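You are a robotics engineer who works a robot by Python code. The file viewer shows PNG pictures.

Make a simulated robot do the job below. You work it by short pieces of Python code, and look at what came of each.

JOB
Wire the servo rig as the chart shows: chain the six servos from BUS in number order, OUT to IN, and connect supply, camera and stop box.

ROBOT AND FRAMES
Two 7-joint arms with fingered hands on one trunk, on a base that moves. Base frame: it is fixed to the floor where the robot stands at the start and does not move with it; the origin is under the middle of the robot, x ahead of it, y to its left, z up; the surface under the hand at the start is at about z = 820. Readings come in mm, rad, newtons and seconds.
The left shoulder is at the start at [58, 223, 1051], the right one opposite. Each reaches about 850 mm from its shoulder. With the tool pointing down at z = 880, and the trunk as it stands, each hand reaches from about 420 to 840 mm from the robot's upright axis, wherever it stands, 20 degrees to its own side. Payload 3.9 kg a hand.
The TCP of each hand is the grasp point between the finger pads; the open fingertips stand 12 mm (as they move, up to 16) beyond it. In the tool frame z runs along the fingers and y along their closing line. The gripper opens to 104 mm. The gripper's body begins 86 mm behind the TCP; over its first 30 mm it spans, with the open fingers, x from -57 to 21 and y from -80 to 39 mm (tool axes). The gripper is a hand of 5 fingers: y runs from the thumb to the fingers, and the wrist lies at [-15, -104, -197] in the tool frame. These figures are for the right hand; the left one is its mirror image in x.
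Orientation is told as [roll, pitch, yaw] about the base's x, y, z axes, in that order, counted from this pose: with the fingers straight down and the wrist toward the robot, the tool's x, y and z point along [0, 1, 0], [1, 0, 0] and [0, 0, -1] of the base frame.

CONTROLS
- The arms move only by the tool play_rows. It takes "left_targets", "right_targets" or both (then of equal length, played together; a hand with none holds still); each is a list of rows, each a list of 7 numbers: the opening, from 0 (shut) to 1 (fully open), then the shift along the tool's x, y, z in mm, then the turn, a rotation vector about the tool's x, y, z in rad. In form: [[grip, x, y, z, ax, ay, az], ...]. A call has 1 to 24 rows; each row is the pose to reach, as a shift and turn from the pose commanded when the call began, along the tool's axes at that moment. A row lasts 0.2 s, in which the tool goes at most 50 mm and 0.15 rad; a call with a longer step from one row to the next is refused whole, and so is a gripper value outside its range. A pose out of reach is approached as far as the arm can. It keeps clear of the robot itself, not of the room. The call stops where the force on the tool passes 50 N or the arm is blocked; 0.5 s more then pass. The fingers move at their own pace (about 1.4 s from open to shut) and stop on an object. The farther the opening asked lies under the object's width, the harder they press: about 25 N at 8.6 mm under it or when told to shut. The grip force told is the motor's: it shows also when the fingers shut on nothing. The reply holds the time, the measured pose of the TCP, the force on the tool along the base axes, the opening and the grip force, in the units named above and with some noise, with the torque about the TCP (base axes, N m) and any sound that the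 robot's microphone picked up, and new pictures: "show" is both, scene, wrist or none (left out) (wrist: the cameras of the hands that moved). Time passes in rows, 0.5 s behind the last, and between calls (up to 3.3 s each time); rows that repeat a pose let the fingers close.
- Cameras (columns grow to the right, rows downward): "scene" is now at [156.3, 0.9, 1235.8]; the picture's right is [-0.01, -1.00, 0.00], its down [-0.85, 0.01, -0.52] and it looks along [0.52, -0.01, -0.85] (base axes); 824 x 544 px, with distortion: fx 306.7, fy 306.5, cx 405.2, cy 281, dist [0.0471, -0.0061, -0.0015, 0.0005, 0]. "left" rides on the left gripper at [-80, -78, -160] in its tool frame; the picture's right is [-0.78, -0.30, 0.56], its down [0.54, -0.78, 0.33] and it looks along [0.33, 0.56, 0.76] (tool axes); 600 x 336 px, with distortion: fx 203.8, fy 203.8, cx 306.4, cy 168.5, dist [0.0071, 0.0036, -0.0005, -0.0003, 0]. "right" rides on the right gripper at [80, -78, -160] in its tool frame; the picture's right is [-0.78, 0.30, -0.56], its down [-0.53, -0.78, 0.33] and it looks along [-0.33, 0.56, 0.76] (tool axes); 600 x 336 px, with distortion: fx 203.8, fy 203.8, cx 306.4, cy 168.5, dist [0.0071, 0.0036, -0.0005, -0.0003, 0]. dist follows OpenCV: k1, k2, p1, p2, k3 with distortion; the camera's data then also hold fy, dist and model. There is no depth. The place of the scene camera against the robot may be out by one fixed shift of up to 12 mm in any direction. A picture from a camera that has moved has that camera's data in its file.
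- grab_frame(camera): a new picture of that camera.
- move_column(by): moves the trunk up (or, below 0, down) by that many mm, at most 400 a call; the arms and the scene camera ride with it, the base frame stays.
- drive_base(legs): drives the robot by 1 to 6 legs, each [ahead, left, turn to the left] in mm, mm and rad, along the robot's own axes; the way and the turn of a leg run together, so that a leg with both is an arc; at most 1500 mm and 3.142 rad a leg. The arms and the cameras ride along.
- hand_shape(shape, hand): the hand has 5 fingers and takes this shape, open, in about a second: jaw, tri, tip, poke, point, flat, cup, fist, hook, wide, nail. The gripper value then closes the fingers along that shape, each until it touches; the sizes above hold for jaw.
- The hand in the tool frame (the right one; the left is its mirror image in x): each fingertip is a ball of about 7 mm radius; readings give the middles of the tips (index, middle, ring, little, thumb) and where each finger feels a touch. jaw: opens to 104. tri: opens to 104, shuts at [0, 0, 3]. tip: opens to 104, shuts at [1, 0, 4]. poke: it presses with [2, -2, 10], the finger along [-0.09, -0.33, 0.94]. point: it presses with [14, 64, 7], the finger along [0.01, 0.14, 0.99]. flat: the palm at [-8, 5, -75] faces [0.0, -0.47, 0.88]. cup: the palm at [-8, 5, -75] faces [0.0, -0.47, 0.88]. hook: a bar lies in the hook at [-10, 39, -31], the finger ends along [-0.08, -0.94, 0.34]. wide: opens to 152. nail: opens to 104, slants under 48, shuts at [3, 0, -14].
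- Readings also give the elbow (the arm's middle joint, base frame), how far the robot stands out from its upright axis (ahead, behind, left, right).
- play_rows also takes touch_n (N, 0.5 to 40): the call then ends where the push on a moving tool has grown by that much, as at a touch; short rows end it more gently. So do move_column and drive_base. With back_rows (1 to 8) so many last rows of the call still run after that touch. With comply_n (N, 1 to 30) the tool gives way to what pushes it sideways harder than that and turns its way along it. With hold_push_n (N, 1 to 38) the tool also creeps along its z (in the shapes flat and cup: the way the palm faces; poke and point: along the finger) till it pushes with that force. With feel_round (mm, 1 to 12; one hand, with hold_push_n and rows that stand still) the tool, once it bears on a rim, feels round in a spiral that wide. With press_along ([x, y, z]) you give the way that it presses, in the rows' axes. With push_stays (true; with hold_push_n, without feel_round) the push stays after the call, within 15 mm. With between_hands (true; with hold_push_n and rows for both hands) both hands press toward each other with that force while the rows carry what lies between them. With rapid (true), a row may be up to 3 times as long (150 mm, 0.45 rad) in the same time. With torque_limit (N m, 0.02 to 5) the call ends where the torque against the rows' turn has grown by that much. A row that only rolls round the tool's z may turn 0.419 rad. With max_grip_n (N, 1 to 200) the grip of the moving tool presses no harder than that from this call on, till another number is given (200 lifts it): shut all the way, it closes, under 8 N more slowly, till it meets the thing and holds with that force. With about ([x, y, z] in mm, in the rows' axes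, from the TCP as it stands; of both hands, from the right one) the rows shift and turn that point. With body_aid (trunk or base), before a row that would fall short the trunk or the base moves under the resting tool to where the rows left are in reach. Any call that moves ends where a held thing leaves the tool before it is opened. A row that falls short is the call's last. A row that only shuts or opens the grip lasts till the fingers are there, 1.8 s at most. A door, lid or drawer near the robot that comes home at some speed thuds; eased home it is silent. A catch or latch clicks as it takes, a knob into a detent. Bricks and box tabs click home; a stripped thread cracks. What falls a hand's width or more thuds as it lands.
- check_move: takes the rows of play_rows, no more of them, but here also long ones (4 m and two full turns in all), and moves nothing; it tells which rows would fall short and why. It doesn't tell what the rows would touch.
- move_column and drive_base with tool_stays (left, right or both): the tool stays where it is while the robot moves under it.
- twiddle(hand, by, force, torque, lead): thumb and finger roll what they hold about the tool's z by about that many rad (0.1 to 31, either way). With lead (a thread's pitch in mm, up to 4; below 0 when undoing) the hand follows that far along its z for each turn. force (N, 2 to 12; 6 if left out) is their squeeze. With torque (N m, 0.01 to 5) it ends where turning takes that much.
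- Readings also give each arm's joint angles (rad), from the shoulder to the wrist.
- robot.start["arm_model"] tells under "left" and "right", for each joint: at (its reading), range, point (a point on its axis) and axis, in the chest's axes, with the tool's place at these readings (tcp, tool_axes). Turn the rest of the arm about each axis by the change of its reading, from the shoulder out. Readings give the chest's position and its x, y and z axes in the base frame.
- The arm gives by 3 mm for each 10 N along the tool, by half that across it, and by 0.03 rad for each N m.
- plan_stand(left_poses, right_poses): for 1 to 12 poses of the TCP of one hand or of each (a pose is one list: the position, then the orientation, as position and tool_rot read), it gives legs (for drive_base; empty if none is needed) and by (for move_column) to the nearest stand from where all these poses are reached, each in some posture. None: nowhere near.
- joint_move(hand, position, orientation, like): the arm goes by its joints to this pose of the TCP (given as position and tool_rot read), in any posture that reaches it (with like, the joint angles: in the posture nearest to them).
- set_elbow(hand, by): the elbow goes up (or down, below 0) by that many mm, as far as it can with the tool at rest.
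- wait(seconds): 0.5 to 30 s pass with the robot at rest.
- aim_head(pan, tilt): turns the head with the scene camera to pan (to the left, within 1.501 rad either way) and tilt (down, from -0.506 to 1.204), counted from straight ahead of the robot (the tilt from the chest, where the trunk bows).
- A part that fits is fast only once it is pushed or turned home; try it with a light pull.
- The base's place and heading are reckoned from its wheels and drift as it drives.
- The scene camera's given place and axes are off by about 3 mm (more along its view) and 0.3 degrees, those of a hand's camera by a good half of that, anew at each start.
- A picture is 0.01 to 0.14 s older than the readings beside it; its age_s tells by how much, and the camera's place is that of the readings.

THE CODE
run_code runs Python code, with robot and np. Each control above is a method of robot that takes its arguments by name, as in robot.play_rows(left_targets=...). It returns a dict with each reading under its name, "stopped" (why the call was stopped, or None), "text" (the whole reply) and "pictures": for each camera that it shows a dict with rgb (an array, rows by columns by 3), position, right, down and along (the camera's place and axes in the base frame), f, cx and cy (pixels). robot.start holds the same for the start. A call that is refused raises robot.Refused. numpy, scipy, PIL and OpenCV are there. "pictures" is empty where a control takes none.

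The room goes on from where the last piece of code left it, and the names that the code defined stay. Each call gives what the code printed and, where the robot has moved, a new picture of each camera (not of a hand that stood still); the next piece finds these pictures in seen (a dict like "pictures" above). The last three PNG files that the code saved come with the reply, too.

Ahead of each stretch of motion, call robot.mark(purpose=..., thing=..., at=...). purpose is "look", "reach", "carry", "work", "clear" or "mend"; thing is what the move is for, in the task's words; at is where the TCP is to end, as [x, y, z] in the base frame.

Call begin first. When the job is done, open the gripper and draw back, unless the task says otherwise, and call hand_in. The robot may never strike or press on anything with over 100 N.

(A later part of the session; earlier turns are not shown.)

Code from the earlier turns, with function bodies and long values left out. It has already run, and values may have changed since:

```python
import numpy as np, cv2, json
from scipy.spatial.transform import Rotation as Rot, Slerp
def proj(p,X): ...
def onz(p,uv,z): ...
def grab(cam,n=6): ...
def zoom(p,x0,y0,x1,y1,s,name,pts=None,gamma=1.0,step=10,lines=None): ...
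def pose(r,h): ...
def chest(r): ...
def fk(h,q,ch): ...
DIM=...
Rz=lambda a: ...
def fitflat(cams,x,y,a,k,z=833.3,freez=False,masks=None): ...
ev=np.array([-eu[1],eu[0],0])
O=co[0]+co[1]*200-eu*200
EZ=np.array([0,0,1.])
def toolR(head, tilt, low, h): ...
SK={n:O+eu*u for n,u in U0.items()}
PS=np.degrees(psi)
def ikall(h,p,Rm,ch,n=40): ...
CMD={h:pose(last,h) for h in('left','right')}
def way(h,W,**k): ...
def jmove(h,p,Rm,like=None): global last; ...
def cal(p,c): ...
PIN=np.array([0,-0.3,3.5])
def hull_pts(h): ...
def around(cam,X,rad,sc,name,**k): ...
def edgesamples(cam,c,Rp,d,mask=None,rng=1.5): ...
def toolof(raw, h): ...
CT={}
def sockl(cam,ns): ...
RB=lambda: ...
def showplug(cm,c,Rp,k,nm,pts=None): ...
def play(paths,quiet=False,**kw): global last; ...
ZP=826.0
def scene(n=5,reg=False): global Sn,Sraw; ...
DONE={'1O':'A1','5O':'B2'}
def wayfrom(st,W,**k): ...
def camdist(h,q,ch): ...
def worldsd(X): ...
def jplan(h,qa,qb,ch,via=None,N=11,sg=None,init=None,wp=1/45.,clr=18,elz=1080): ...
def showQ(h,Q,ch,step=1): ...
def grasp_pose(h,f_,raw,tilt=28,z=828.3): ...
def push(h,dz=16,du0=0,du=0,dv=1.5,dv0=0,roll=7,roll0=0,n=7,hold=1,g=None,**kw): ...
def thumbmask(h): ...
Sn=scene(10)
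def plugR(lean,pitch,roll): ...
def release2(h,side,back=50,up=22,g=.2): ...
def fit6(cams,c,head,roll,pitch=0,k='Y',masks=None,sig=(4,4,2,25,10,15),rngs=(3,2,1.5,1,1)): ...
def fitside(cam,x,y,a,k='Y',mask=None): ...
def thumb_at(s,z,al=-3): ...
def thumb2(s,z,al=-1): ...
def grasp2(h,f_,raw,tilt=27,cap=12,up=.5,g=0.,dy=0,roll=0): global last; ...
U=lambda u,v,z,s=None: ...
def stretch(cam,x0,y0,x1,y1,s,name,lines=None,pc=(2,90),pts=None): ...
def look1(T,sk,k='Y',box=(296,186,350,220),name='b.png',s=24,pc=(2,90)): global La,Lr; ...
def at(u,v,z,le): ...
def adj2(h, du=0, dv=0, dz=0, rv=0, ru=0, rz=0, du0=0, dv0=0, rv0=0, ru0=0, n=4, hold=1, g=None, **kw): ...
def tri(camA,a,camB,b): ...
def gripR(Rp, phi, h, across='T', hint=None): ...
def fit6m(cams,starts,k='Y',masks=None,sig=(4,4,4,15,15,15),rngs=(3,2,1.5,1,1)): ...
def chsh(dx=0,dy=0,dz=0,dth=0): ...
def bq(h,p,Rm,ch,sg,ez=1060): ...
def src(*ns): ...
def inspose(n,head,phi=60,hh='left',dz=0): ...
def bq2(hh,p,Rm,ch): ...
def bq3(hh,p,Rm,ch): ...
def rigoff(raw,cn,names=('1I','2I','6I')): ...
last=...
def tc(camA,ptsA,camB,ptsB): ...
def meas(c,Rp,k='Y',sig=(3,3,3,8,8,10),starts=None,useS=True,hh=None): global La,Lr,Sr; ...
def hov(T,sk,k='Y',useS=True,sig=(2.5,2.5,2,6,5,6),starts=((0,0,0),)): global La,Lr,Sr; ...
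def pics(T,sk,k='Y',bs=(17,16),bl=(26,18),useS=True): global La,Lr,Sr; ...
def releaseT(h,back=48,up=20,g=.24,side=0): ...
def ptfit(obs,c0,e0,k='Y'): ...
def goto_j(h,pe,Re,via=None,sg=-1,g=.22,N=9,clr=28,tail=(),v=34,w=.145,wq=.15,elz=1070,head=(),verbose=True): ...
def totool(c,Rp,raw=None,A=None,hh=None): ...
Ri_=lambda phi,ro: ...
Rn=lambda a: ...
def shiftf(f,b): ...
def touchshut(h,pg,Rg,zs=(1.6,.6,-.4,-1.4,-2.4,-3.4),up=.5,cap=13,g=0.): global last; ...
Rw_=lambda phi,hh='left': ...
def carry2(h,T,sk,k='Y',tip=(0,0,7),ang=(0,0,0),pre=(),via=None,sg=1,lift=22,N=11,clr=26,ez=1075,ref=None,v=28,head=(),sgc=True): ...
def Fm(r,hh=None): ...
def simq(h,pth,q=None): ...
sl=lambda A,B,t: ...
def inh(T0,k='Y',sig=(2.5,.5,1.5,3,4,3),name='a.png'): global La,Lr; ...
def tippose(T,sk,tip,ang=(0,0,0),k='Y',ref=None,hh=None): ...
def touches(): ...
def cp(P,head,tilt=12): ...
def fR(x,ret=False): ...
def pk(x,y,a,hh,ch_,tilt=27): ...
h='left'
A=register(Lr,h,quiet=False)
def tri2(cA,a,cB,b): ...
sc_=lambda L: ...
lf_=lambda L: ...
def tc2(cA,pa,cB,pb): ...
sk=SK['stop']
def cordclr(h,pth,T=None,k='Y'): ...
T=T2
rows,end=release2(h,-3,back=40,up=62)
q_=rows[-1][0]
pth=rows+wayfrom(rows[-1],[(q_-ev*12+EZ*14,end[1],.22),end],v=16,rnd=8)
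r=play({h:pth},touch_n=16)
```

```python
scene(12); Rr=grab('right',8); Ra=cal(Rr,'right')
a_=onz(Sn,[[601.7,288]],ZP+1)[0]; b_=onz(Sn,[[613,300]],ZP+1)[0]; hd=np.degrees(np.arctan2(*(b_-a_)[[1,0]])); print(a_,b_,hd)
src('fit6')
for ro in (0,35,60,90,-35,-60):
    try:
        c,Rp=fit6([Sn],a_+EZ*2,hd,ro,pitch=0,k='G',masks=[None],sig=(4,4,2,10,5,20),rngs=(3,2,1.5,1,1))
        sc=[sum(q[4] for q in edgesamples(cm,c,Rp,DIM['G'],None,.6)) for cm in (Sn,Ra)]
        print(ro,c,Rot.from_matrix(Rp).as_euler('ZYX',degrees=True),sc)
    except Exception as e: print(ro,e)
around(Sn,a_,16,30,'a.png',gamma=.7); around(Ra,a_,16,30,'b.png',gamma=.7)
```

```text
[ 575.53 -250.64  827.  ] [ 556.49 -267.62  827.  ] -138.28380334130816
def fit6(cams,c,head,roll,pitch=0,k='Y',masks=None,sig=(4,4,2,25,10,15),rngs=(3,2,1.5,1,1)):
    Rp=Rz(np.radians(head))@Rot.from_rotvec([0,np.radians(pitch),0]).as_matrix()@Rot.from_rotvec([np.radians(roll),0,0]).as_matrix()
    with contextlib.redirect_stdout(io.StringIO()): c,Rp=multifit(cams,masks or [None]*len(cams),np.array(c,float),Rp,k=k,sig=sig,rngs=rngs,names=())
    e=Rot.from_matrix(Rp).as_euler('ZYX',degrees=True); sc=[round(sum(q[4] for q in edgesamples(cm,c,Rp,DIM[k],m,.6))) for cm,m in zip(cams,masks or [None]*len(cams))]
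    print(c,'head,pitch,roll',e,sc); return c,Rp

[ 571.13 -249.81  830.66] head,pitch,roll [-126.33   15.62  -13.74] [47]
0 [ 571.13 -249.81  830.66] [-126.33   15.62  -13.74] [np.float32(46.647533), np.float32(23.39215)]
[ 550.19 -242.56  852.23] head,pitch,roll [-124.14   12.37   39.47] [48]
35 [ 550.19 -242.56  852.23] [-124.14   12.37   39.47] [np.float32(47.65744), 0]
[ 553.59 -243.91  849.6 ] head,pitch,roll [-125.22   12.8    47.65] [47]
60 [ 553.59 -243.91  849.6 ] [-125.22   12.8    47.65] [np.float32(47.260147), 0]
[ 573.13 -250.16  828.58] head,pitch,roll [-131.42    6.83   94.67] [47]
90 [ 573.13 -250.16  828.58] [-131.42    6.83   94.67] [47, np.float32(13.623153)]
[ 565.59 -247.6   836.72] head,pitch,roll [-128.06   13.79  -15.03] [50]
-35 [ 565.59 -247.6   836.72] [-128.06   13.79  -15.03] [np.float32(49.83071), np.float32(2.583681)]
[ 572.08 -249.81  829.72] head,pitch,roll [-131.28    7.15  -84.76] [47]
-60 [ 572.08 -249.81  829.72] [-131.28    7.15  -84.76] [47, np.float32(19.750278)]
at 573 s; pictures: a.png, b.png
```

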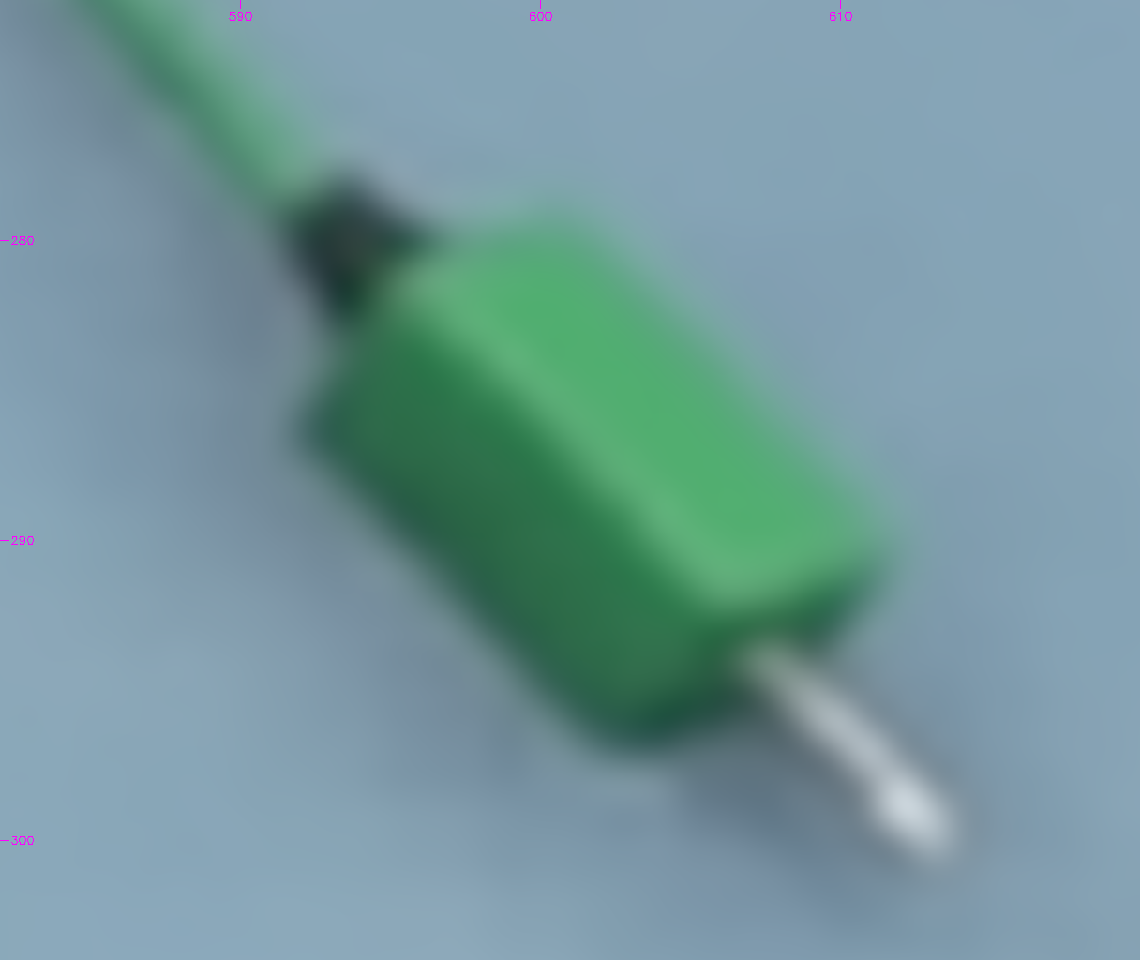

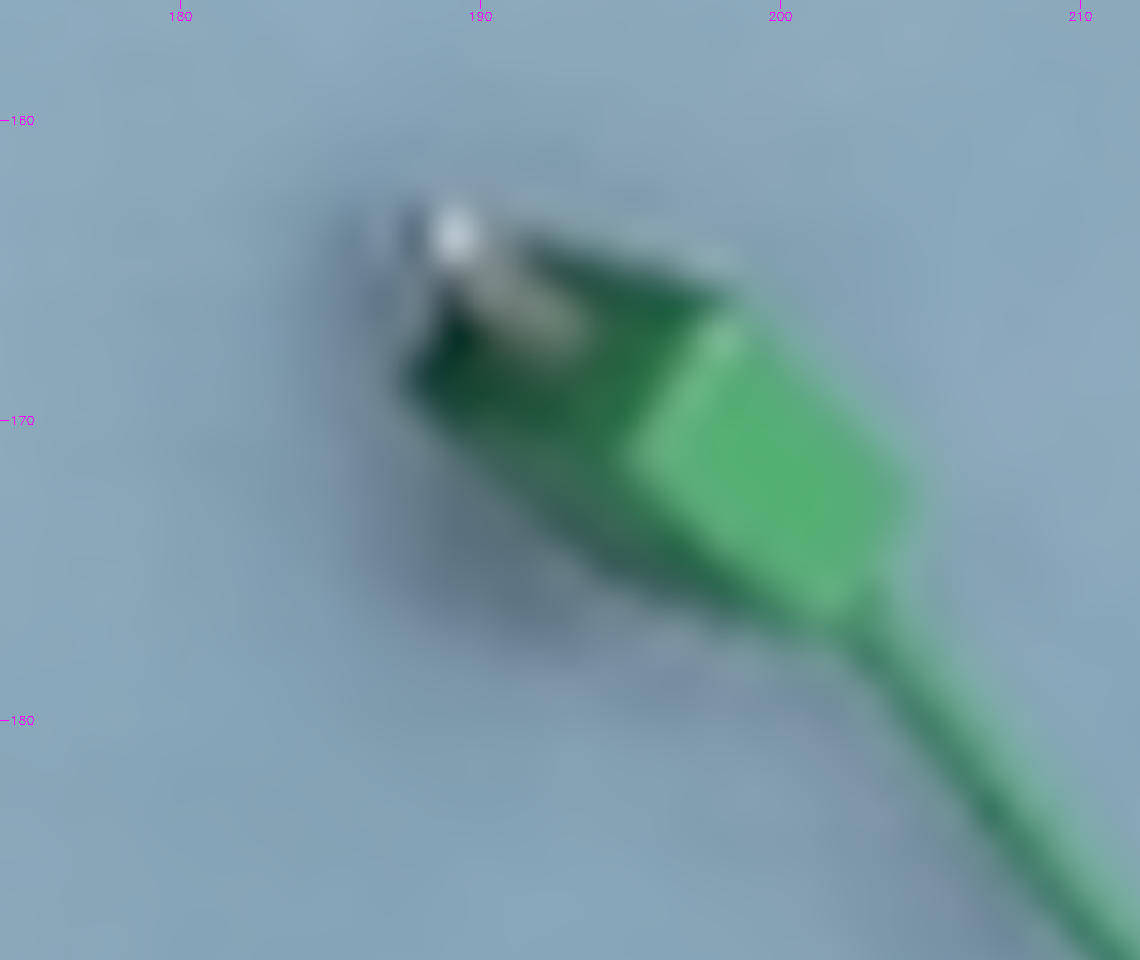

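```python
cG,RG=fit6([Sn,Ra],np.array([573,-250,828.6]),-133,90,pitch=3,k='G',masks=[None,None],sig=(3,3,2,8,5,10),rngs=(2,1.5,1,1))
showplug(Sn,cG,RG,'G','a.png'); showplug(Ra,cG,RG,'G','b.png')
hd=Rot.from_matrix(RG).as_euler('ZYX',degrees=True)[0]
Rg=toolR(hd,27,'little',h); d=Rz(np.radians(hd))[:,0]; pg=np.r_[cG[:2],830.5]-d*5.5-Rg@PIN
ch=chest(last); print(bq(h,pg,Rg,ch,1),'|',bq(h,pg,Rg,ch,-1))
p_,R_=inspose('cS',PS,63,h,dz=0); print(bq(h,p_,R_,ch,1),'|',bq(h,p_,R_,ch,-1))
Hh,rr=hull_pts(h); print((pg+Hh@Rg.T).round().tolist(), pose(last,'right')[0])
```

```text
[ 572.07 -249.53  829.99] head,pitch,roll [-137.46    0.23   93.46] [46, 28]
[ 2.02  0.13 -2.31  1.22 -0.17  0.51  2.68] m0.26 ez1139 cd106 | [ 1.74  0.27 -1.79  1.22  2.13 -0.7   0.01] m0.67 ez1059 cd106
[ 1.75  0.92 -1.79  1.37 -1.43  0.18  1.78] m0.78 ez1060 cd106 | [ 1.75  0.92 -1.79  1.37  1.71 -0.18 -1.36] m0.78 ez1060 cd106
[[526.0, -187.0, 1012.0], [583.0, -99.0, 1002.0], [593.0, -147.0, 952.0], [638.0, -223.0, 836.0], [627.0, -233.0, 833.0], [617.0, -242.0, 841.0], [653.0, -210.0, 875.0], [611.0, -261.0, 883.0], [615.0, -238.0, 918.0], [571.0, -197.0, 887.0], [647.0, -181.0, 909.0], [555.0, -171.0, 987.0]] [ 506.5 -365.1 1031.2]
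at 573 s; pictures: a.png, b.png
```

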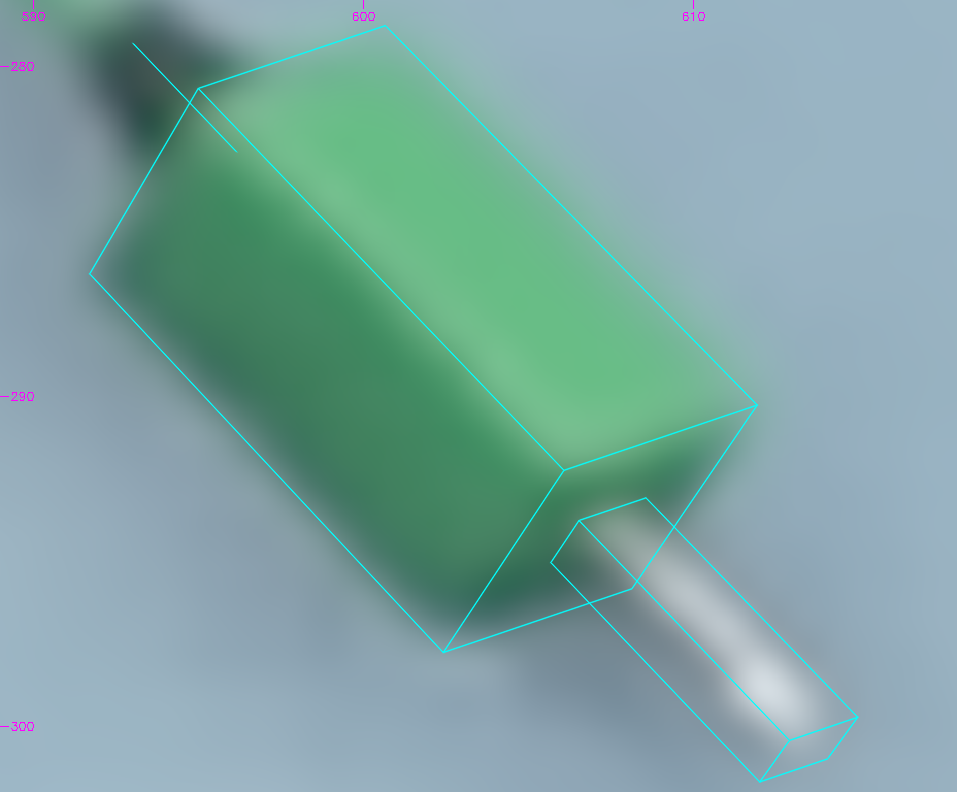

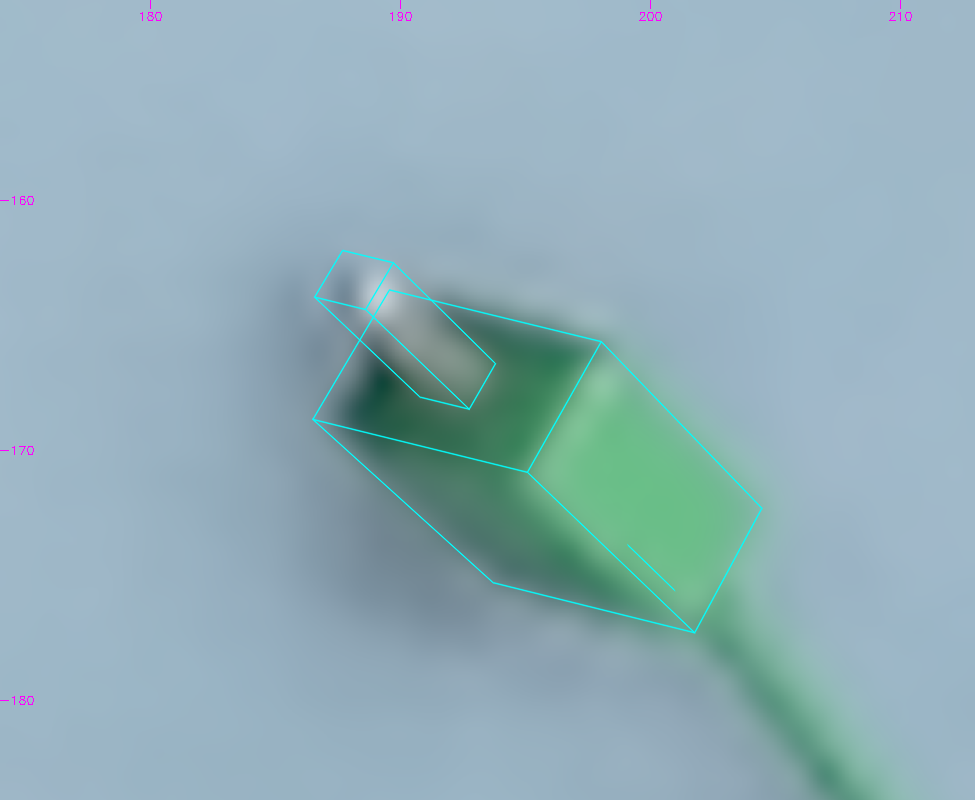

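```python
for d_ in (-20,-10,0,10,20,30):
    p_,R_=inspose('cS',PS+d_,61,h,dz=-9)
    S_=[x for x in ikall(h,p_,R_,ch,80) if x[0][5]>0 and x[2][2]>960]
    print(d_,'cam',(RB()@(p_+R_@CT[h][0]-O)).round(),[ (int(z),min(S_,key=lambda s:abs(s[2][2]-z))[0][4:].round(2).tolist()) for z in (1000,1060,1110)])
Rg=toolR(hd,28.5,'little',h); pg=np.r_[cG[:2],830.5]-d*5.5-Rg@PIN
p0,R0_=CMD[h]
pth=goto_j(h,pg+EZ*50,Rg,via=[np.array([690,-70,995.]),np.array([625,-180,955.])],sg=1,g=.22,N=11,tail=[(pg+EZ*17,Rg,.22)],head=[],elz=1100,v=36,clr=35)
o_=simq(h,pth); cordclr(h,pth)
```

```text
-20 cam [ 86. -35.  33.] [(1000, [-0.86, 0.76, 0.82]), (1060, [-0.23, 0.64, 0.5]), (1110, [0.38, 0.66, 0.16])]
-10 cam [113. -56.  33.] [(1000, [-1.1, 0.52, 1.16]), (1060, [2.66, 1.53, 0.13]), (1110, [2.4, 1.42, -0.04])]
0 cam [144. -72.  33.] [(1000, [-1.65, 0.42, 1.77]), (1060, [2.71, 1.39, 0.18]), (1110, [0.29, 0.07, 0.31])]
10 cam [177. -83.  33.] [(1000, [-2.24, 0.48, 2.4]), (1060, [-2.36, 0.31, 2.8]), (1110, [-2.81, 0.2, -2.8])]
20 cam [211. -87.  33.] [(1000, [-2.59, 0.63, 2.83]), (1060, [-2.71, 0.48, -2.94]), (1110, [-2.8, 0.44, -2.73])]
30 cam [245. -86.  33.] [(1000, [-2.77, 0.84, 2.99]), (1060, [-2.74, 0.74, -2.96]), (1110, [-2.74, 0.68, -2.71])]
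cost 5.4
[ 1.17  0.49 -0.7   1.51 -2.39  0.76  2.23] [748. -25. 954.] 105 915 nose head  -77 elev  -80 | z head    9 tilt   61 | y head  -74 elev   9
[ 1.44  0.56 -0.95  1.44 -2.    0.86  2.32] [726. -50. 977.] 103 989 nose head -134 elev  -71 | z head    3 tilt   47 | y head  -77 elev  10
[ 1.66  0.58 -1.2   1.38 -1.62  0.88  2.41] [694. -77. 989.] 103 1048 nose head -147 elev  -57 | z head   -6 tilt   33 | y head  -77 elev  12
[ 1.82  0.54 -1.47  1.32 -1.24  0.83  2.48] [ 658. -125.  977.] 105 1088 nose head -151 elev  -40 | z head  -30 tilt   20 | y head  -74 elev  15
[ 1.93  0.44 -1.74  1.27 -0.87  0.74  2.56] [ 625. -176.  953.] 106 1118 nose head -150 elev  -24 | z head  -79 tilt   15 | y head  -67 elev  15
[ 2.02  0.31 -2.02  1.24 -0.5   0.66  2.63] [ 599. -216.  918.] 106 1144 nose head -146 elev   -9 | z head -121 tilt   20 | y head  -58 elev   9
[ 2.11  0.14 -2.31  1.23 -0.12  0.59  2.71] [ 577. -245.  883.] 106 1168 nose head -137 elev    0 | z head -137 tilt   28 | y head  -47 elev   0
min clear [ 97.  99.  82.  18.  16.  25.  53.  56.  89.  52.  82. 115.]
15 rows: every row is in reach
camdist min 94.0 err 0.092 q end [ 1.05 -0.23 -0.19  1.22 -2.45  1.66  2.97] clear [ 97.  99.  82.  18.  16.  25.  53.  56.  89.  52.  82. 115.]
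cord clear [ 91.  78.  68. 104. 100.  84. 113.  50.  70.  51.  89.  98.  82.  83.  66.  52.] at end [182.  78.  68. 158. 171. 179. 124. 177. 150. 136.  89. 158. 146. 133. 134. 190.]
at 573 s; pictures: scene
```

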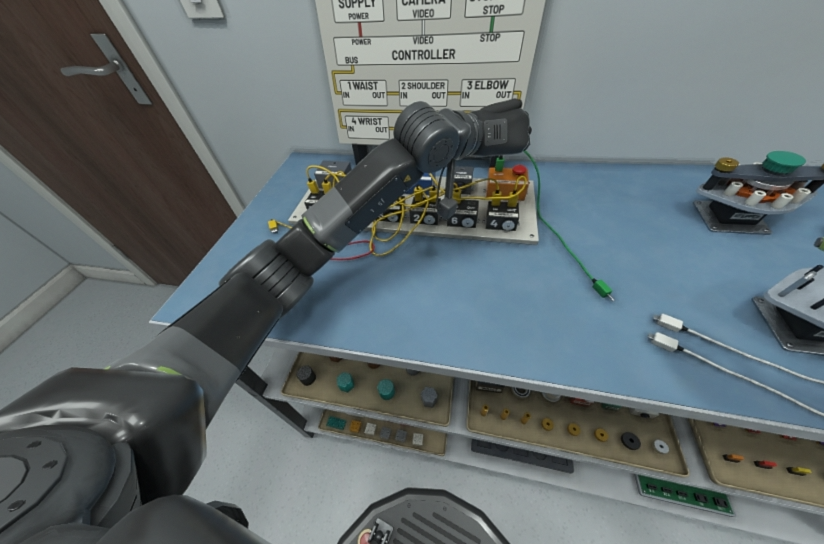

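```python
q0=np.array(last[h+'_joint angles']); ph=pg+EZ*55
Hh,rr=hull_pts(h); pr,Rr_=pose(last,'right'); Hr,r2=hull_pts('right'); Xr=np.r_[pr+Hr@Rr_.T,[pr]]; r2=np.r_[r2,25]
cand={}
for sg in(1,-1):
    S_=[x for x in ikall(h,ph,Rg,ch,120) if x[0][5]*sg>0 and x[2][2]>1000]
    x=max(S_,key=lambda s:min(s[1],.45)-abs(s[2][2]-1100)/400); qb=x[0]; cand[sg]=qb; print(sg,qb,x[1],x[2])
    P_=[fk(h,q0+(qb-q0)*t,ch) for t in np.linspace(0,1,11)]
    print([p[0].round().astype(int).tolist() for p in P_])
    pt_=[(p[0],p[1],0) for p in P_]; cordclr(h,pt_)
    print('world',np.min([worldsd(p+Hh@Rm.T)-rr for p,Rm,_ in pt_],0).round(),'to right hand',min((np.linalg.norm(np.r_[p+Hh@Rm.T,[p]][:,None]-Xr[None],axis=2)-np.r_[rr,25][:,None]-r2[None]).min() for p,Rm,_ in pt_),'camdist',min(camdist(h,q0+(qb-q0)*t,ch) for t in np.linspace(0,1,11)))
```

```text
1 [ 2.12  0.14 -2.31  1.23 -0.11  0.6   2.71] 0.2587189915966386 [ 377.72   91.3  1171.19]
[[748, -25, 954], [722, -105, 940], [687, -170, 925], [649, -218, 910], [612, -250, 895], [581, -269, 883], [558, -277, 873], [546, -276, 868], [545, -270, 868], [556, -260, 874], [578, -245, 888]]
cord clear [ 78.  72.  59.  93.  82.  71. 107.  42.  60.  30.  97.  91.  70.  71.  54.  26.] at end [204. 107.  88. 145. 159. 169. 120. 176. 158. 136.  97. 179. 157. 146. 142. 180.]
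world [ 81. 116.  86.  48.  44.  50.  84.  64.  78.  48. 112. 103.] to right hand 82.97735070029862 camdist 104.8290267341981
-1 [ 1.87  0.27 -1.83  1.23  2.28 -0.74  0.  ] 0.579493965631801 [ 388.83  130.18 1099.75]
[[748, -25, 954], [718, -120, 972], [688, -186, 1005], [673, -223, 1037], [678, -242, 1055], [695, -249, 1049], [709, -251, 1017], [707, -249, 970], [680, -246, 922], [634, -244, 891], [578, -245, 888]]
cord clear [ 78.  72.  59. 110.  98.  82. 112.  42.  60.  44.  93.  91.  70.  71.  56.  55.] at end [204. 107.  88. 145. 159. 169. 120. 176. 158. 136.  97. 179. 157. 146. 142. 180.]
world [ 81. 116.  86.  56.  54.  62.  91.  64.  78.  56. 110. 103.] to right hand 124.65038051038846 camdist 104.8290267341981
at 573 s; pictures: none, as the robot has not moved
```

```python
Tt_=(np.array([-3.3,0.2,7.3]),Rw_(61.5))
def simcarry(h,qa,pa,Ra_,pb,Rb,sg,via,ez=1080,N=11,tail=()):
    S_=[s for s in ikall(h,pb,Rb,ch,120) if s[0][5]*sg>0 and s[2][2]>960 and s[0][1]<2.1]
    qb=max(S_,key=lambda s:min(s[1],.4)-abs(s[2][2]-ez)/150-.15*np.linalg.norm((s[0]-qa)*[1,1,1,1,.5,.5,.5]))[0]
    Q,cost=jplan(h,qa,qb,ch,via=via,N=N,clr=26,sg=None,elz=ez); showQ(h,Q,ch,3)
    pth=wayfrom((pa,Ra_,0),[fk(h,q,ch)[:2] for q in Q[1:]]+list(tail),v=28,w=.14,rnd=14); o_=simq(h,pth,qa); print('elbow z',[int(fk(h,q[:7],ch)[2][3][2]) for q in o_[::3]],'q6',o_[::3,5].round(2)); return pth
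for sg,sg2,d_ in ((1,1,-10),(1,-1,15),(-1,-1,15)):
    print('---',sg,sg2,d_); qa=cand[sg]
    o_=simq(h,wayfrom((ph,Rg,0),[(pg,Rg),(pg+EZ*30,Rg)],v=12),qa); qa=o_[-1,:7]
    pe,Re=tippose(Tt_,SK['cS'],(0,0,-14),(0,0,d_),k='G'); pb,_=tippose(Tt_,SK['cS'],(10,-45,85),(0,0,d_),k='G')
    simcarry(h,qa,pg+EZ*30,Rg,pb,Re,sg2,[np.array([600,-170,925.]),np.array([640,-30,985.])],ez=1100,tail=[(pe,Re)])
```

```text
--- 1 1 -10
camdist min 106.0 err 0.001 q end [ 2.07  0.14 -2.31  1.22 -0.11  0.57  2.68] clear [163.  93.  76.  10.   8.  16.  45.  48.  81.  44.  74. 154.]
[ 2.07  0.14 -2.31  1.22 -0.11  0.57  2.68] [ 578. -245.  864.] 106 1156 nose head -137 elev    0 | z head -137 tilt   28 | y head  -47 elev   0
[ 2.02  0.4  -2.1   1.32 -0.23  0.59  2.4 ] [ 593. -188.  909.] 106 1139 nose head -144 elev   -4 | z head -115 tilt   27 | y head  -55 elev  14
[ 2.01  0.66 -1.93  1.41 -0.41  0.62  2.11] [ 620. -102.  955.] 105 1128 nose head -146 elev  -22 | z head  -74 tilt   24 | y head  -68 elev  24
[ 2.01  0.87 -1.83  1.47 -0.68  0.57  1.79] [662.   5. 984.] 105 1117 nose head -142 elev  -52 | z head  -23 tilt   36 | y head  -82 elev  20
[ 1.96  1.02 -1.79  1.5  -1.03  0.42  1.44] [707. 119. 991.] 106 1099 nose head -176 elev  -89 | z head    3 tilt   61 | y head  -86 elev   0
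camdist min 105.0 err 0.0 q end [ 1.65  0.92 -1.64  1.24 -0.73  0.4   0.96] clear [ 8. 49. 27. 41. 35. 21. 66. -1. 14.  1. 82. 28.]
elbow z [1154, 1143, 1140, 1136, 1127, 1115, 1064] q6 [0.57 0.59 0.6  0.57 0.49 0.38 0.37]
--- 1 -1 15
camdist min 106.0 err 0.001 q end [ 2.07  0.14 -2.31  1.22 -0.11  0.57  2.68] clear [163.  93.  76.  10.   8.  16.  45.  48.  81.  44.  74. 154.]
[ 2.07  0.14 -2.31  1.22 -0.11  0.57  2.68] [ 578. -245.  864.] 106 1156 nose head -137 elev    0 | z head -137 tilt   28 | y head  -47 elev   0
[ 2.02  0.49 -2.15  1.47  0.19  0.38  1.99] [ 593. -188.  909.] 106 1134 nose head -138 elev   -1 | z head  -99 tilt   35 | y head  -49 elev  24
[ 1.99  0.78 -2.01  1.67  0.46  0.16  1.29] [ 624. -104.  955.] 106 1115 nose head -126 elev  -18 | z head  -58 tilt   40 | y head  -53 elev  40
[ 1.98  0.94 -1.88  1.75  0.67 -0.18  0.54] [672.   1. 984.] 106 1105 nose head -106 elev  -48 | z head  -11 tilt   46 | y head  -63 elev  33
[ 1.94  0.95 -1.75  1.69  0.79 -0.63 -0.24] [708. 117. 991.] 106 1101 nose head -151 elev  -89 | z head   28 tilt   61 | y head  -61 elev   0
camdist min 106.0 err 0.0 q end [ 2.03  0.78 -2.25  1.47  0.24 -0.33  0.51] clear [29. 68. 29. 31. 29. 21. 65. -5. 20.  6. 79. 49.]
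elbow z [1150, 1105, 1087, 1119, 1188, 1213, 1174, 1120] q6 [ 0.53  0.35  0.17 -0.03 -0.21 -0.3  -0.35 -0.33]
--- -1 -1 15
camdist min 106.0 err 0.001 q end [ 1.79  0.28 -1.78  1.22  2.19 -0.74  0.01] clear [163.  93.  76.  10.   8.  16.  45.  48.  81.  44.  74. 154.]
[ 1.79  0.28 -1.78  1.22  2.19 -0.74  0.01] [ 578. -245.  864.] 106 1075 nose head -137 elev    0 | z head -137 tilt   28 | y head  -47 elev   0
[ 1.87  0.45 -1.71  1.42  1.96 -0.73 -0.03] [ 593. -187.  911.] 106 1099 nose head -140 elev  -14 | z head -113 tilt   15 | y head  -52 elev   7
[ 1.94  0.65 -1.67  1.58  1.67 -0.75 -0.08] [ 621. -102.  955.] 106 1115 nose head -139 elev  -34 | z head  -24 tilt   13 | y head  -57 elev  11
[ 1.97  0.82 -1.68  1.67  1.29 -0.73 -0.15] [665.   5. 983.] 106 1116 nose head -132 elev  -59 | z head   15 tilt   34 | y head  -59 elev   9
[ 1.94  0.95 -1.75  1.69  0.79 -0.63 -0.24] [708. 117. 991.] 106 1101 nose head -151 elev  -89 | z head   28 tilt   61 | y head  -61 elev   0
camdist min 106.0 err 0.001 q end [ 1.75  0.87 -1.8   1.47  0.55 -0.41 -0.07] clear [29. 68. 29. 31. 29. 21. 65. -5. 20.  6. 82. 49.]
elbow z [1082, 1117, 1138, 1144, 1134, 1108, 1067] q6 [-0.73 -0.69 -0.67 -0.64 -0.62 -0.56 -0.43]
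at 573 s; pictures: none, as the robot has not moved
```

```python
robot.mark(purpose='reach',thing='second green lead plug',at=[float(x) for x in pg])
r=jmove(h,ph,Rg,like=cand[-1])
if not r['stopped']:
    r=play({h:way(h,[(pg+EZ*15,Rg,.2)],v=18)+[(pg+EZ*15,Rg,.2)]})
    raw=grab(h,8); La=cal(raw,h); Lr=raw
    cG2,RG2=fit6([La],cG-EZ*1.2,hd,92,pitch=0,k='G',masks=[thumbmask(h)],sig=(3,3,.7,6,2,6),rngs=(3,2,1.5,1,1)); showplug(La,cG2,RG2,'G','a.png')
    print('tag-reading',toolof(raw,h)[0]-pose(last,h)[0])
```

```text
t 579.3 stopped None
  left [ 577.7 -246.3  888.2] dcmd [ 0.15 -1.4  -0.38] drot [ 0.19  0.14 -0.32] F [-0.3, -0.5, 0.2] T [0.01, -0.04, 0.01] w 26.3 gf 0.0 q [ 1.85  0.27 -1.8   1.21  2.25 -0.76  0.01] 
    tips [-0.3, 20.0, 3.9] [-0.3, -19.9, 3.0]
t 580.5 stopped None
  left [ 579.2 -245.   849. ] dcmd [ 1.65 -0.1   0.42] drot [ 0.35  0.29 -0.09] F [-0.4, 0.4, -0.2] T [-0.03, -0.05, 0.01] w 18.5 gf 0.0 q [ 1.79  0.26 -1.83  1.21  2.25 -0.71 -0.03] 
    tips [0.2, 18.6, 3.9] [-0.2, -16.8, 2.6]
   left joints allow a turn about the tool's z of [0.873, -1.745]
[ 573.8  -248.77  835.17] head,pitch,roll [-136.91   -1.52  100.22] [42]
tag-reading [-0.66 -1.04 -0.97]
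at 581 s; pictures: scene, left, a.png
```

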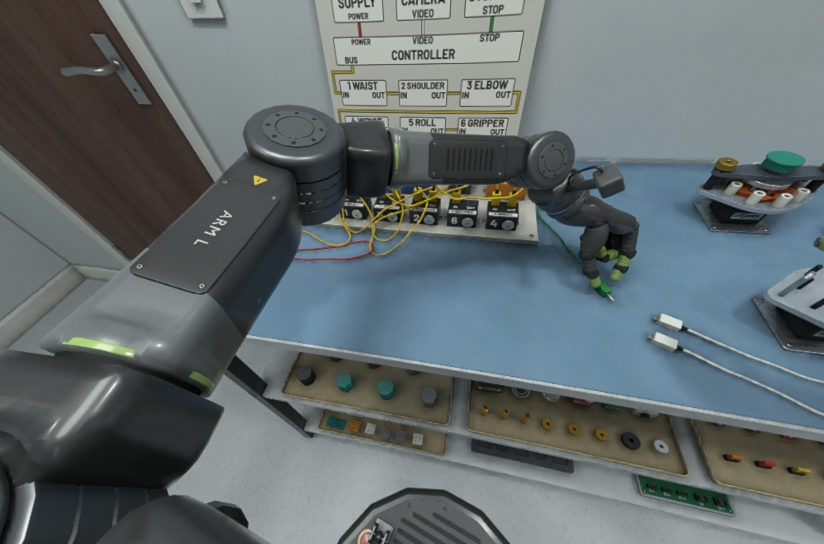

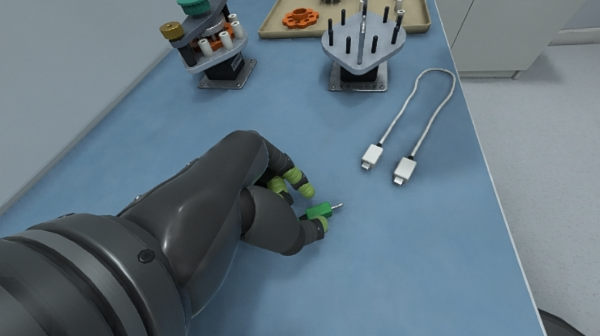

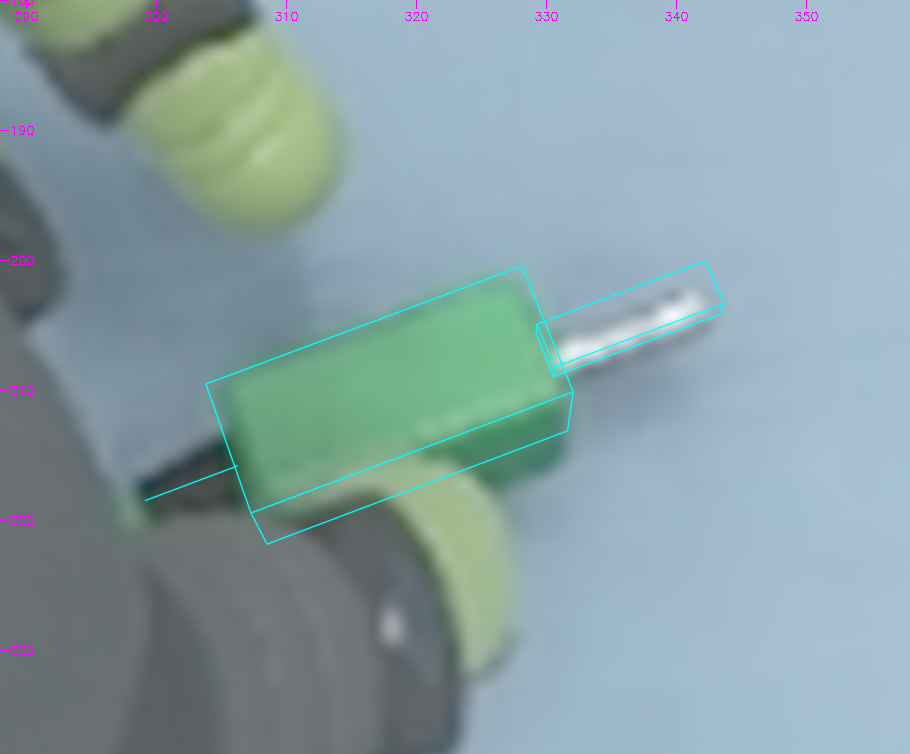

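```python
DIM['Ge']=dict(DIM['G'],W=10.,H=15.2)
f_,e=fitflat([La],572.5,-250,-137,'Ge',z=828.6,masks=[thumbmask(h)]); print(f_,e)
showplug(La,f_[:3],Rz(np.radians(f_[3])),'Ge','b.png')
pt,Rt=toolof(raw,h); print('T',Rt.T@(f_[:3]-pt))
pg_,Rg_=grasp_pose(h,f_,raw,28,828); print(pg_,pg_-CMD[h][0])
```

```text
[ 574.35 -250.04  828.6  -137.32] 6.114698840430227
T [ 4.18  0.22 19.84]
[ 576.89 -243.88  830.79] [ -0.66   1.02 -17.78]
at 581 s; pictures: b.png
```

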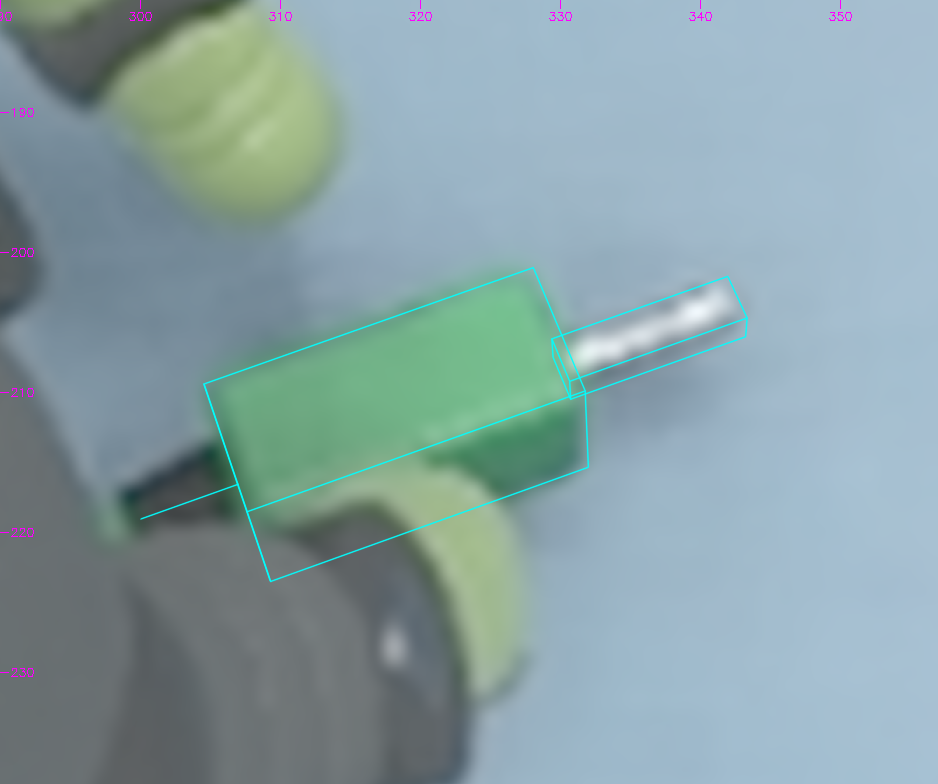

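```python
grasp2(h,f_,raw,tilt=28,cap=12)
T=inh((np.array([-4.2,1.3,5.6]),Rw_(62)),k='Ge')
```

```text
t 584.4 stopped None
  left [ 577.2 -243.3  833.3] dcmd [0.32 0.71 0.46] drot [-0.08  0.11 -0.14] F [-0.3, 0.2, -0.1] T [0.01, -0.03, 0.03] w 6.6 gf 5.5 q [ 1.77  0.27 -1.84  1.22  2.22 -0.67 -0.03] 
    tips [-1.4, 9.9, 4.0] [0.0, -11.8, 3.3]
   left_touch [[-0.8, 5.7, 3.8], None, None, None, [0.1, -7.0, 3.1]]
   left joints allow a turn about the tool's z of [0.873, -1.745]
   a touch in row 4; it went on from row 7 
pinch z by reading 830.2123084245782
in hand: shift [-1.08 -1.49  0.2 ] turn(roll,pitch,yaw) [1.04 1.29 0.37] score 44.4 56
[-3.29 -0.16  5.02] [-0.87  0.01  0.49] [-0.    1.   -0.02] phi 60.7
centre z 830.0 rel pinch (axis,W,T) [-3.81  1.48 -0.55]
at 584 s; pictures: scene, left, a.png
```

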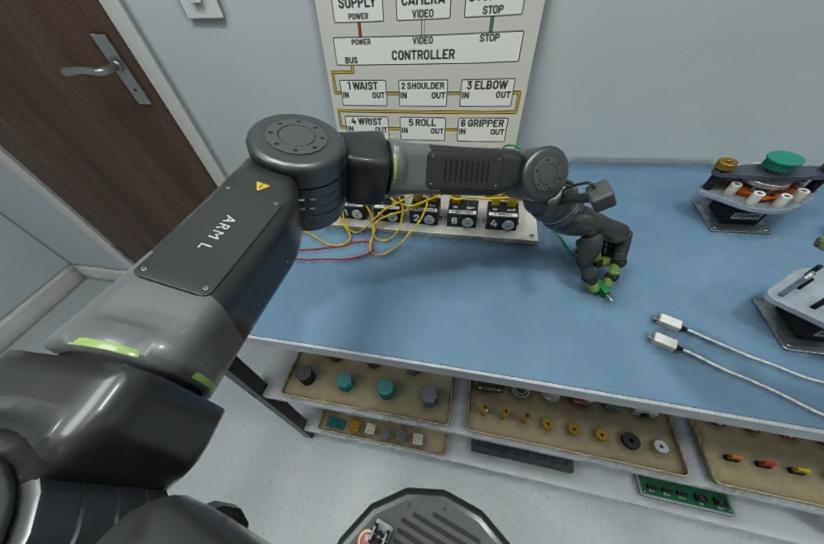

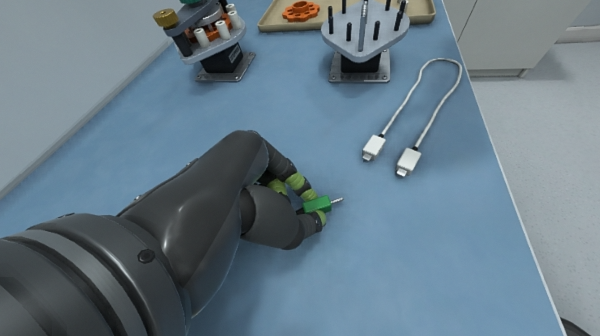

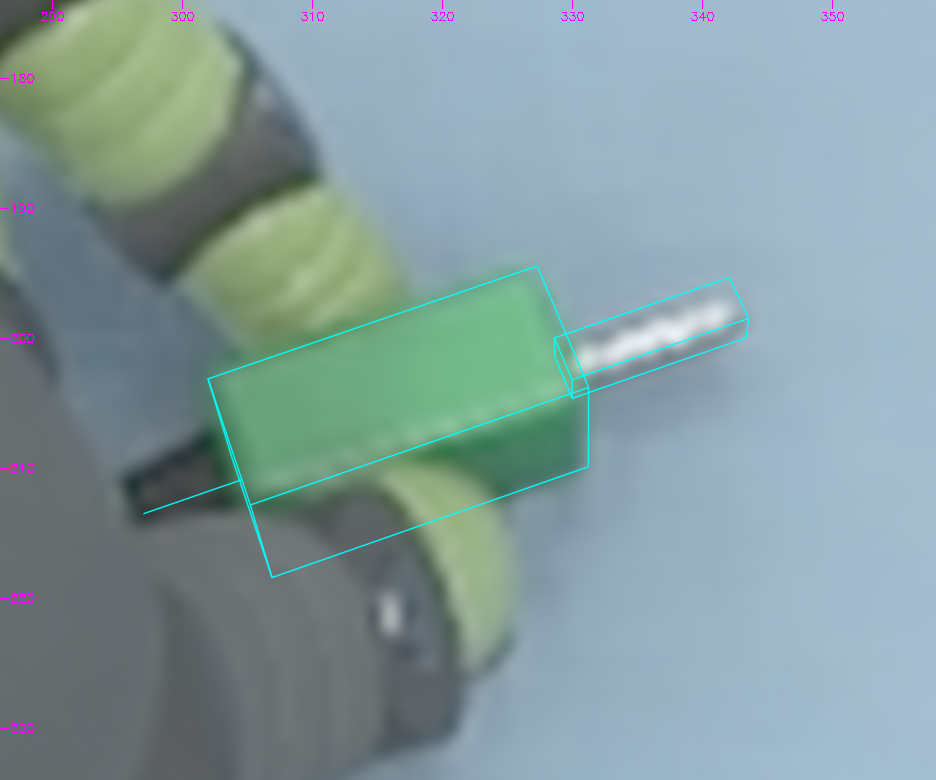

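```python
sk=SK['cS']; T=(np.array([-2.7,0.5,6.3]),Rw_(62)); an=(0,0,15)
pth=carry2(h,T,sk,k='Ge',tip=(0,-4,34),ang=an,pre=[(14,-45,88)],via=[np.array([600,-170,925.]),np.array([640,-30,990.])],sg=-1,lift=28,ez=1100)
o_=simq(h,pth); cordclr(h,pth,T,'Ge'); cordclr(h,[(*tippose(T,sk,(0,0,-14),an,k='Ge'),0)])
ch=chest(last); print('elbow z',[int(fk(h,q[:7],ch)[2][3][2]) for q in o_[::3]])
u,v=proj(A,SK['cV'])[0].round().astype(int); stretch(A,u-42,v-14,u+32,v+22,16,'a.png',lines=sockl(A,['cS','cV','BUS','cP']),pc=(2,90))
```

```text
cost 1.4
[ 1.81  0.28 -1.82  1.24  2.21 -0.7   0.01] [ 577. -244.  861.] 106 1081 nose head -137 elev    0 | z head -136 tilt   27 | y head  -47 elev   0
[ 1.85  0.4  -1.76  1.37  2.05 -0.7  -0.01] [ 587. -207.  893.] 106 1096 nose head -139 elev   -9 | z head -123 tilt   19 | y head  -50 elev   5
[ 1.9   0.52 -1.71  1.49  1.87 -0.71 -0.03] [ 600. -163.  926.] 106 1109 nose head -140 elev  -20 | z head  -89 tilt   12 | y head  -54 elev  10
[ 1.95  0.65 -1.68  1.59  1.67 -0.73 -0.07] [ 621. -102.  957.] 106 1118 nose head -138 elev  -34 | z head  -25 tilt   14 | y head  -57 elev  12
[ 1.98  0.77 -1.67  1.66  1.42 -0.73 -0.11] [649. -33. 982.] 106 1120 nose head -133 elev  -50 | z head    5 tilt   27 | y head  -59 elev  12
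[ 1.97  0.86 -1.7   1.69  1.12 -0.7  -0.16] [682.  41. 990.] 106 1113 nose head -128 elev  -69 | z head   20 tilt   43 | y head  -60 elev   8
[ 1.94  0.94 -1.75  1.69  0.77 -0.64 -0.22] [709. 114. 993.] 106 1102 nose head   29 elev  -89 | z head   28 tilt   61 | y head  -61 elev   0
min clear [64. 98. 75. 14. 12. 20. 49. 42. 61. 48. 79. 83.]
tip [[346, -292, -31], [320, -277, 4], [282, -255, 31], [241, -227, 52], [200, -195, 68], [158, -160, 80], [114, -123, 85], [68, -85, 86], [24, -52, 87], [13, -41, 82], [8, -27, 64], [3, -12, 45], [0, -4, 34]]
25 rows: every row is in reach
camdist min 106.0 err 0.001 q end [ 1.89  0.88 -1.86  1.51  0.68 -0.45 -0.15] clear [64. 98. 75. 14. 12. 20. 49. 42. 61. 48. 79. 83.]
cord clear [54. 78. 40. 65. 65. 72. 86. 52. 33. 11. 81. 62. 32. 19. 18. 48. 43.] at end [ 54.  86.  40. 102.  95.  84.  92.  52.  33.  11.  84.  62.  32.  19.  18.  55.  72.]
cord clear [30. 45.  8. 86. 87. 82. 63. 43.  9. -2. 41. 38.  8. -0.  4. 72.] at end [30. 45.  8. 86. 87. 82. 63. 43.  9. -2. 41. 38.  8. -0.  4. 72.]
elbow z [1074, 1109, 1135, 1149, 1148, 1132, 1118, 1103, 1091]
at 584 s; pictures: scene, a.png
```

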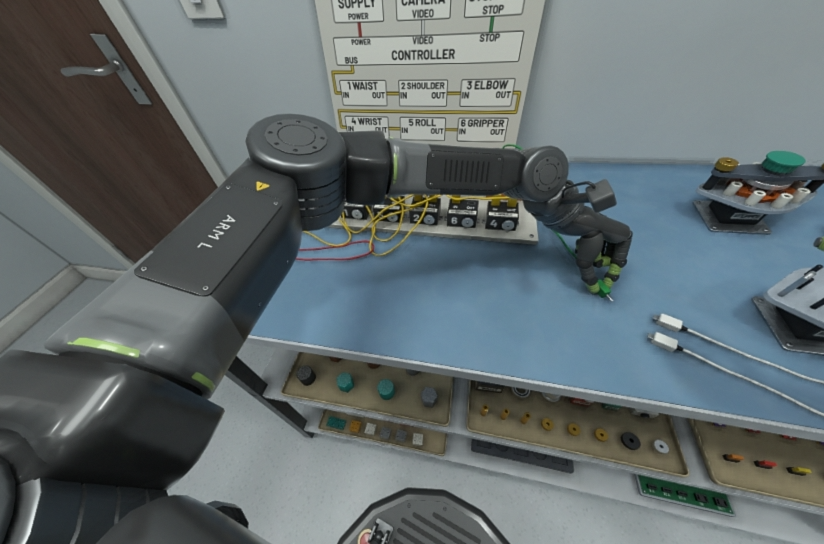

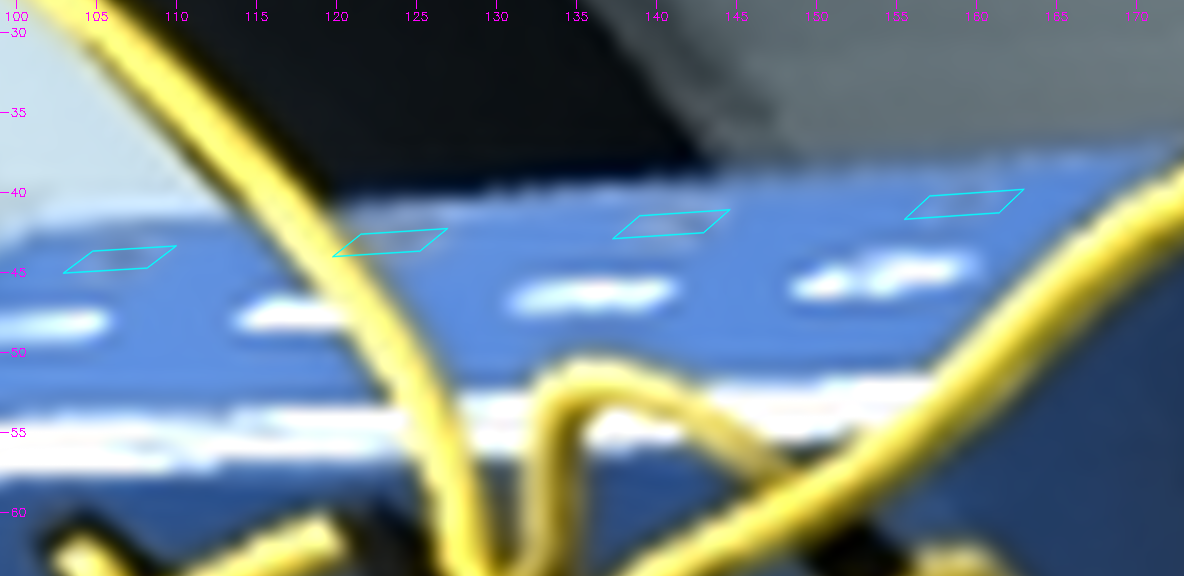

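```python
robot.mark(purpose='carry',thing='green lead plug to the controller STOP socket',at=[float(x) for x in tippose(T,sk,(0,0,-13),an,k='Ge')[0]])
r=play({h:pth})
print(last['left_touch'],r.get('heard'))
T2=inh(T,k='Ge',name='c.png',sig=(2,.7,1.2,3,3,4))
c,Rp=pics(T2,sk,k='Ge',bs=(22,24),bl=(34,24)); touches()
```

```text
t 591.0 stopped None
  left [745.7 137.9 938. ] dcmd [-0.03  0.34 -0.88] drot [-0.19  0.1  -0.04] F [-0.1, -0.5, -0.3] T [0.02, 0.01, 0.03] w 5.8 gf 5.3 q [ 2.05  0.84 -2.1   1.51  0.6  -0.38  0.08] 
    tips [-0.5, 11.6, 3.6] [-0.3, -11.2, 3.3]
   left_touch [[-0.7, 5.3, 4.8], None, None, None, [-0.1, -5.5, 3.6]]
   left joints allow a turn about the tool's z of [0.175, -4.014]
[[-0.7, 5.3, 4.8], None, None, None, [-0.1, -5.5, 3.6]] None
in hand: shift [ 0.03 -0.2   1.9 ] turn(roll,pitch,yaw) [-0.04 -1.12 -1.71] score 41.4 53
[-3.66  0.16  4.55] [-0.89 -0.03  0.45] [-0.03  1.    0.01] phi 63.1
centre z 932.1 rel pinch (axis,W,T) [-3.99  1.03 -0.95]
tip rel socket (u,v,z) [ 0.32 -5.85 34.  ] axis [-0.02 -0.03 -1.  ] width dir [ 0.97  0.26 -0.03]
angles [ 1.16 -1.49 14.92]
touch pts [array([ 5.7, -2.7, 61.9]), array([-4.6, -6.3, 63. ])] mid [ 0.55 -4.5  62.45]
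at 591 s; pictures: scene, left, c.png, a.png, b.png
```

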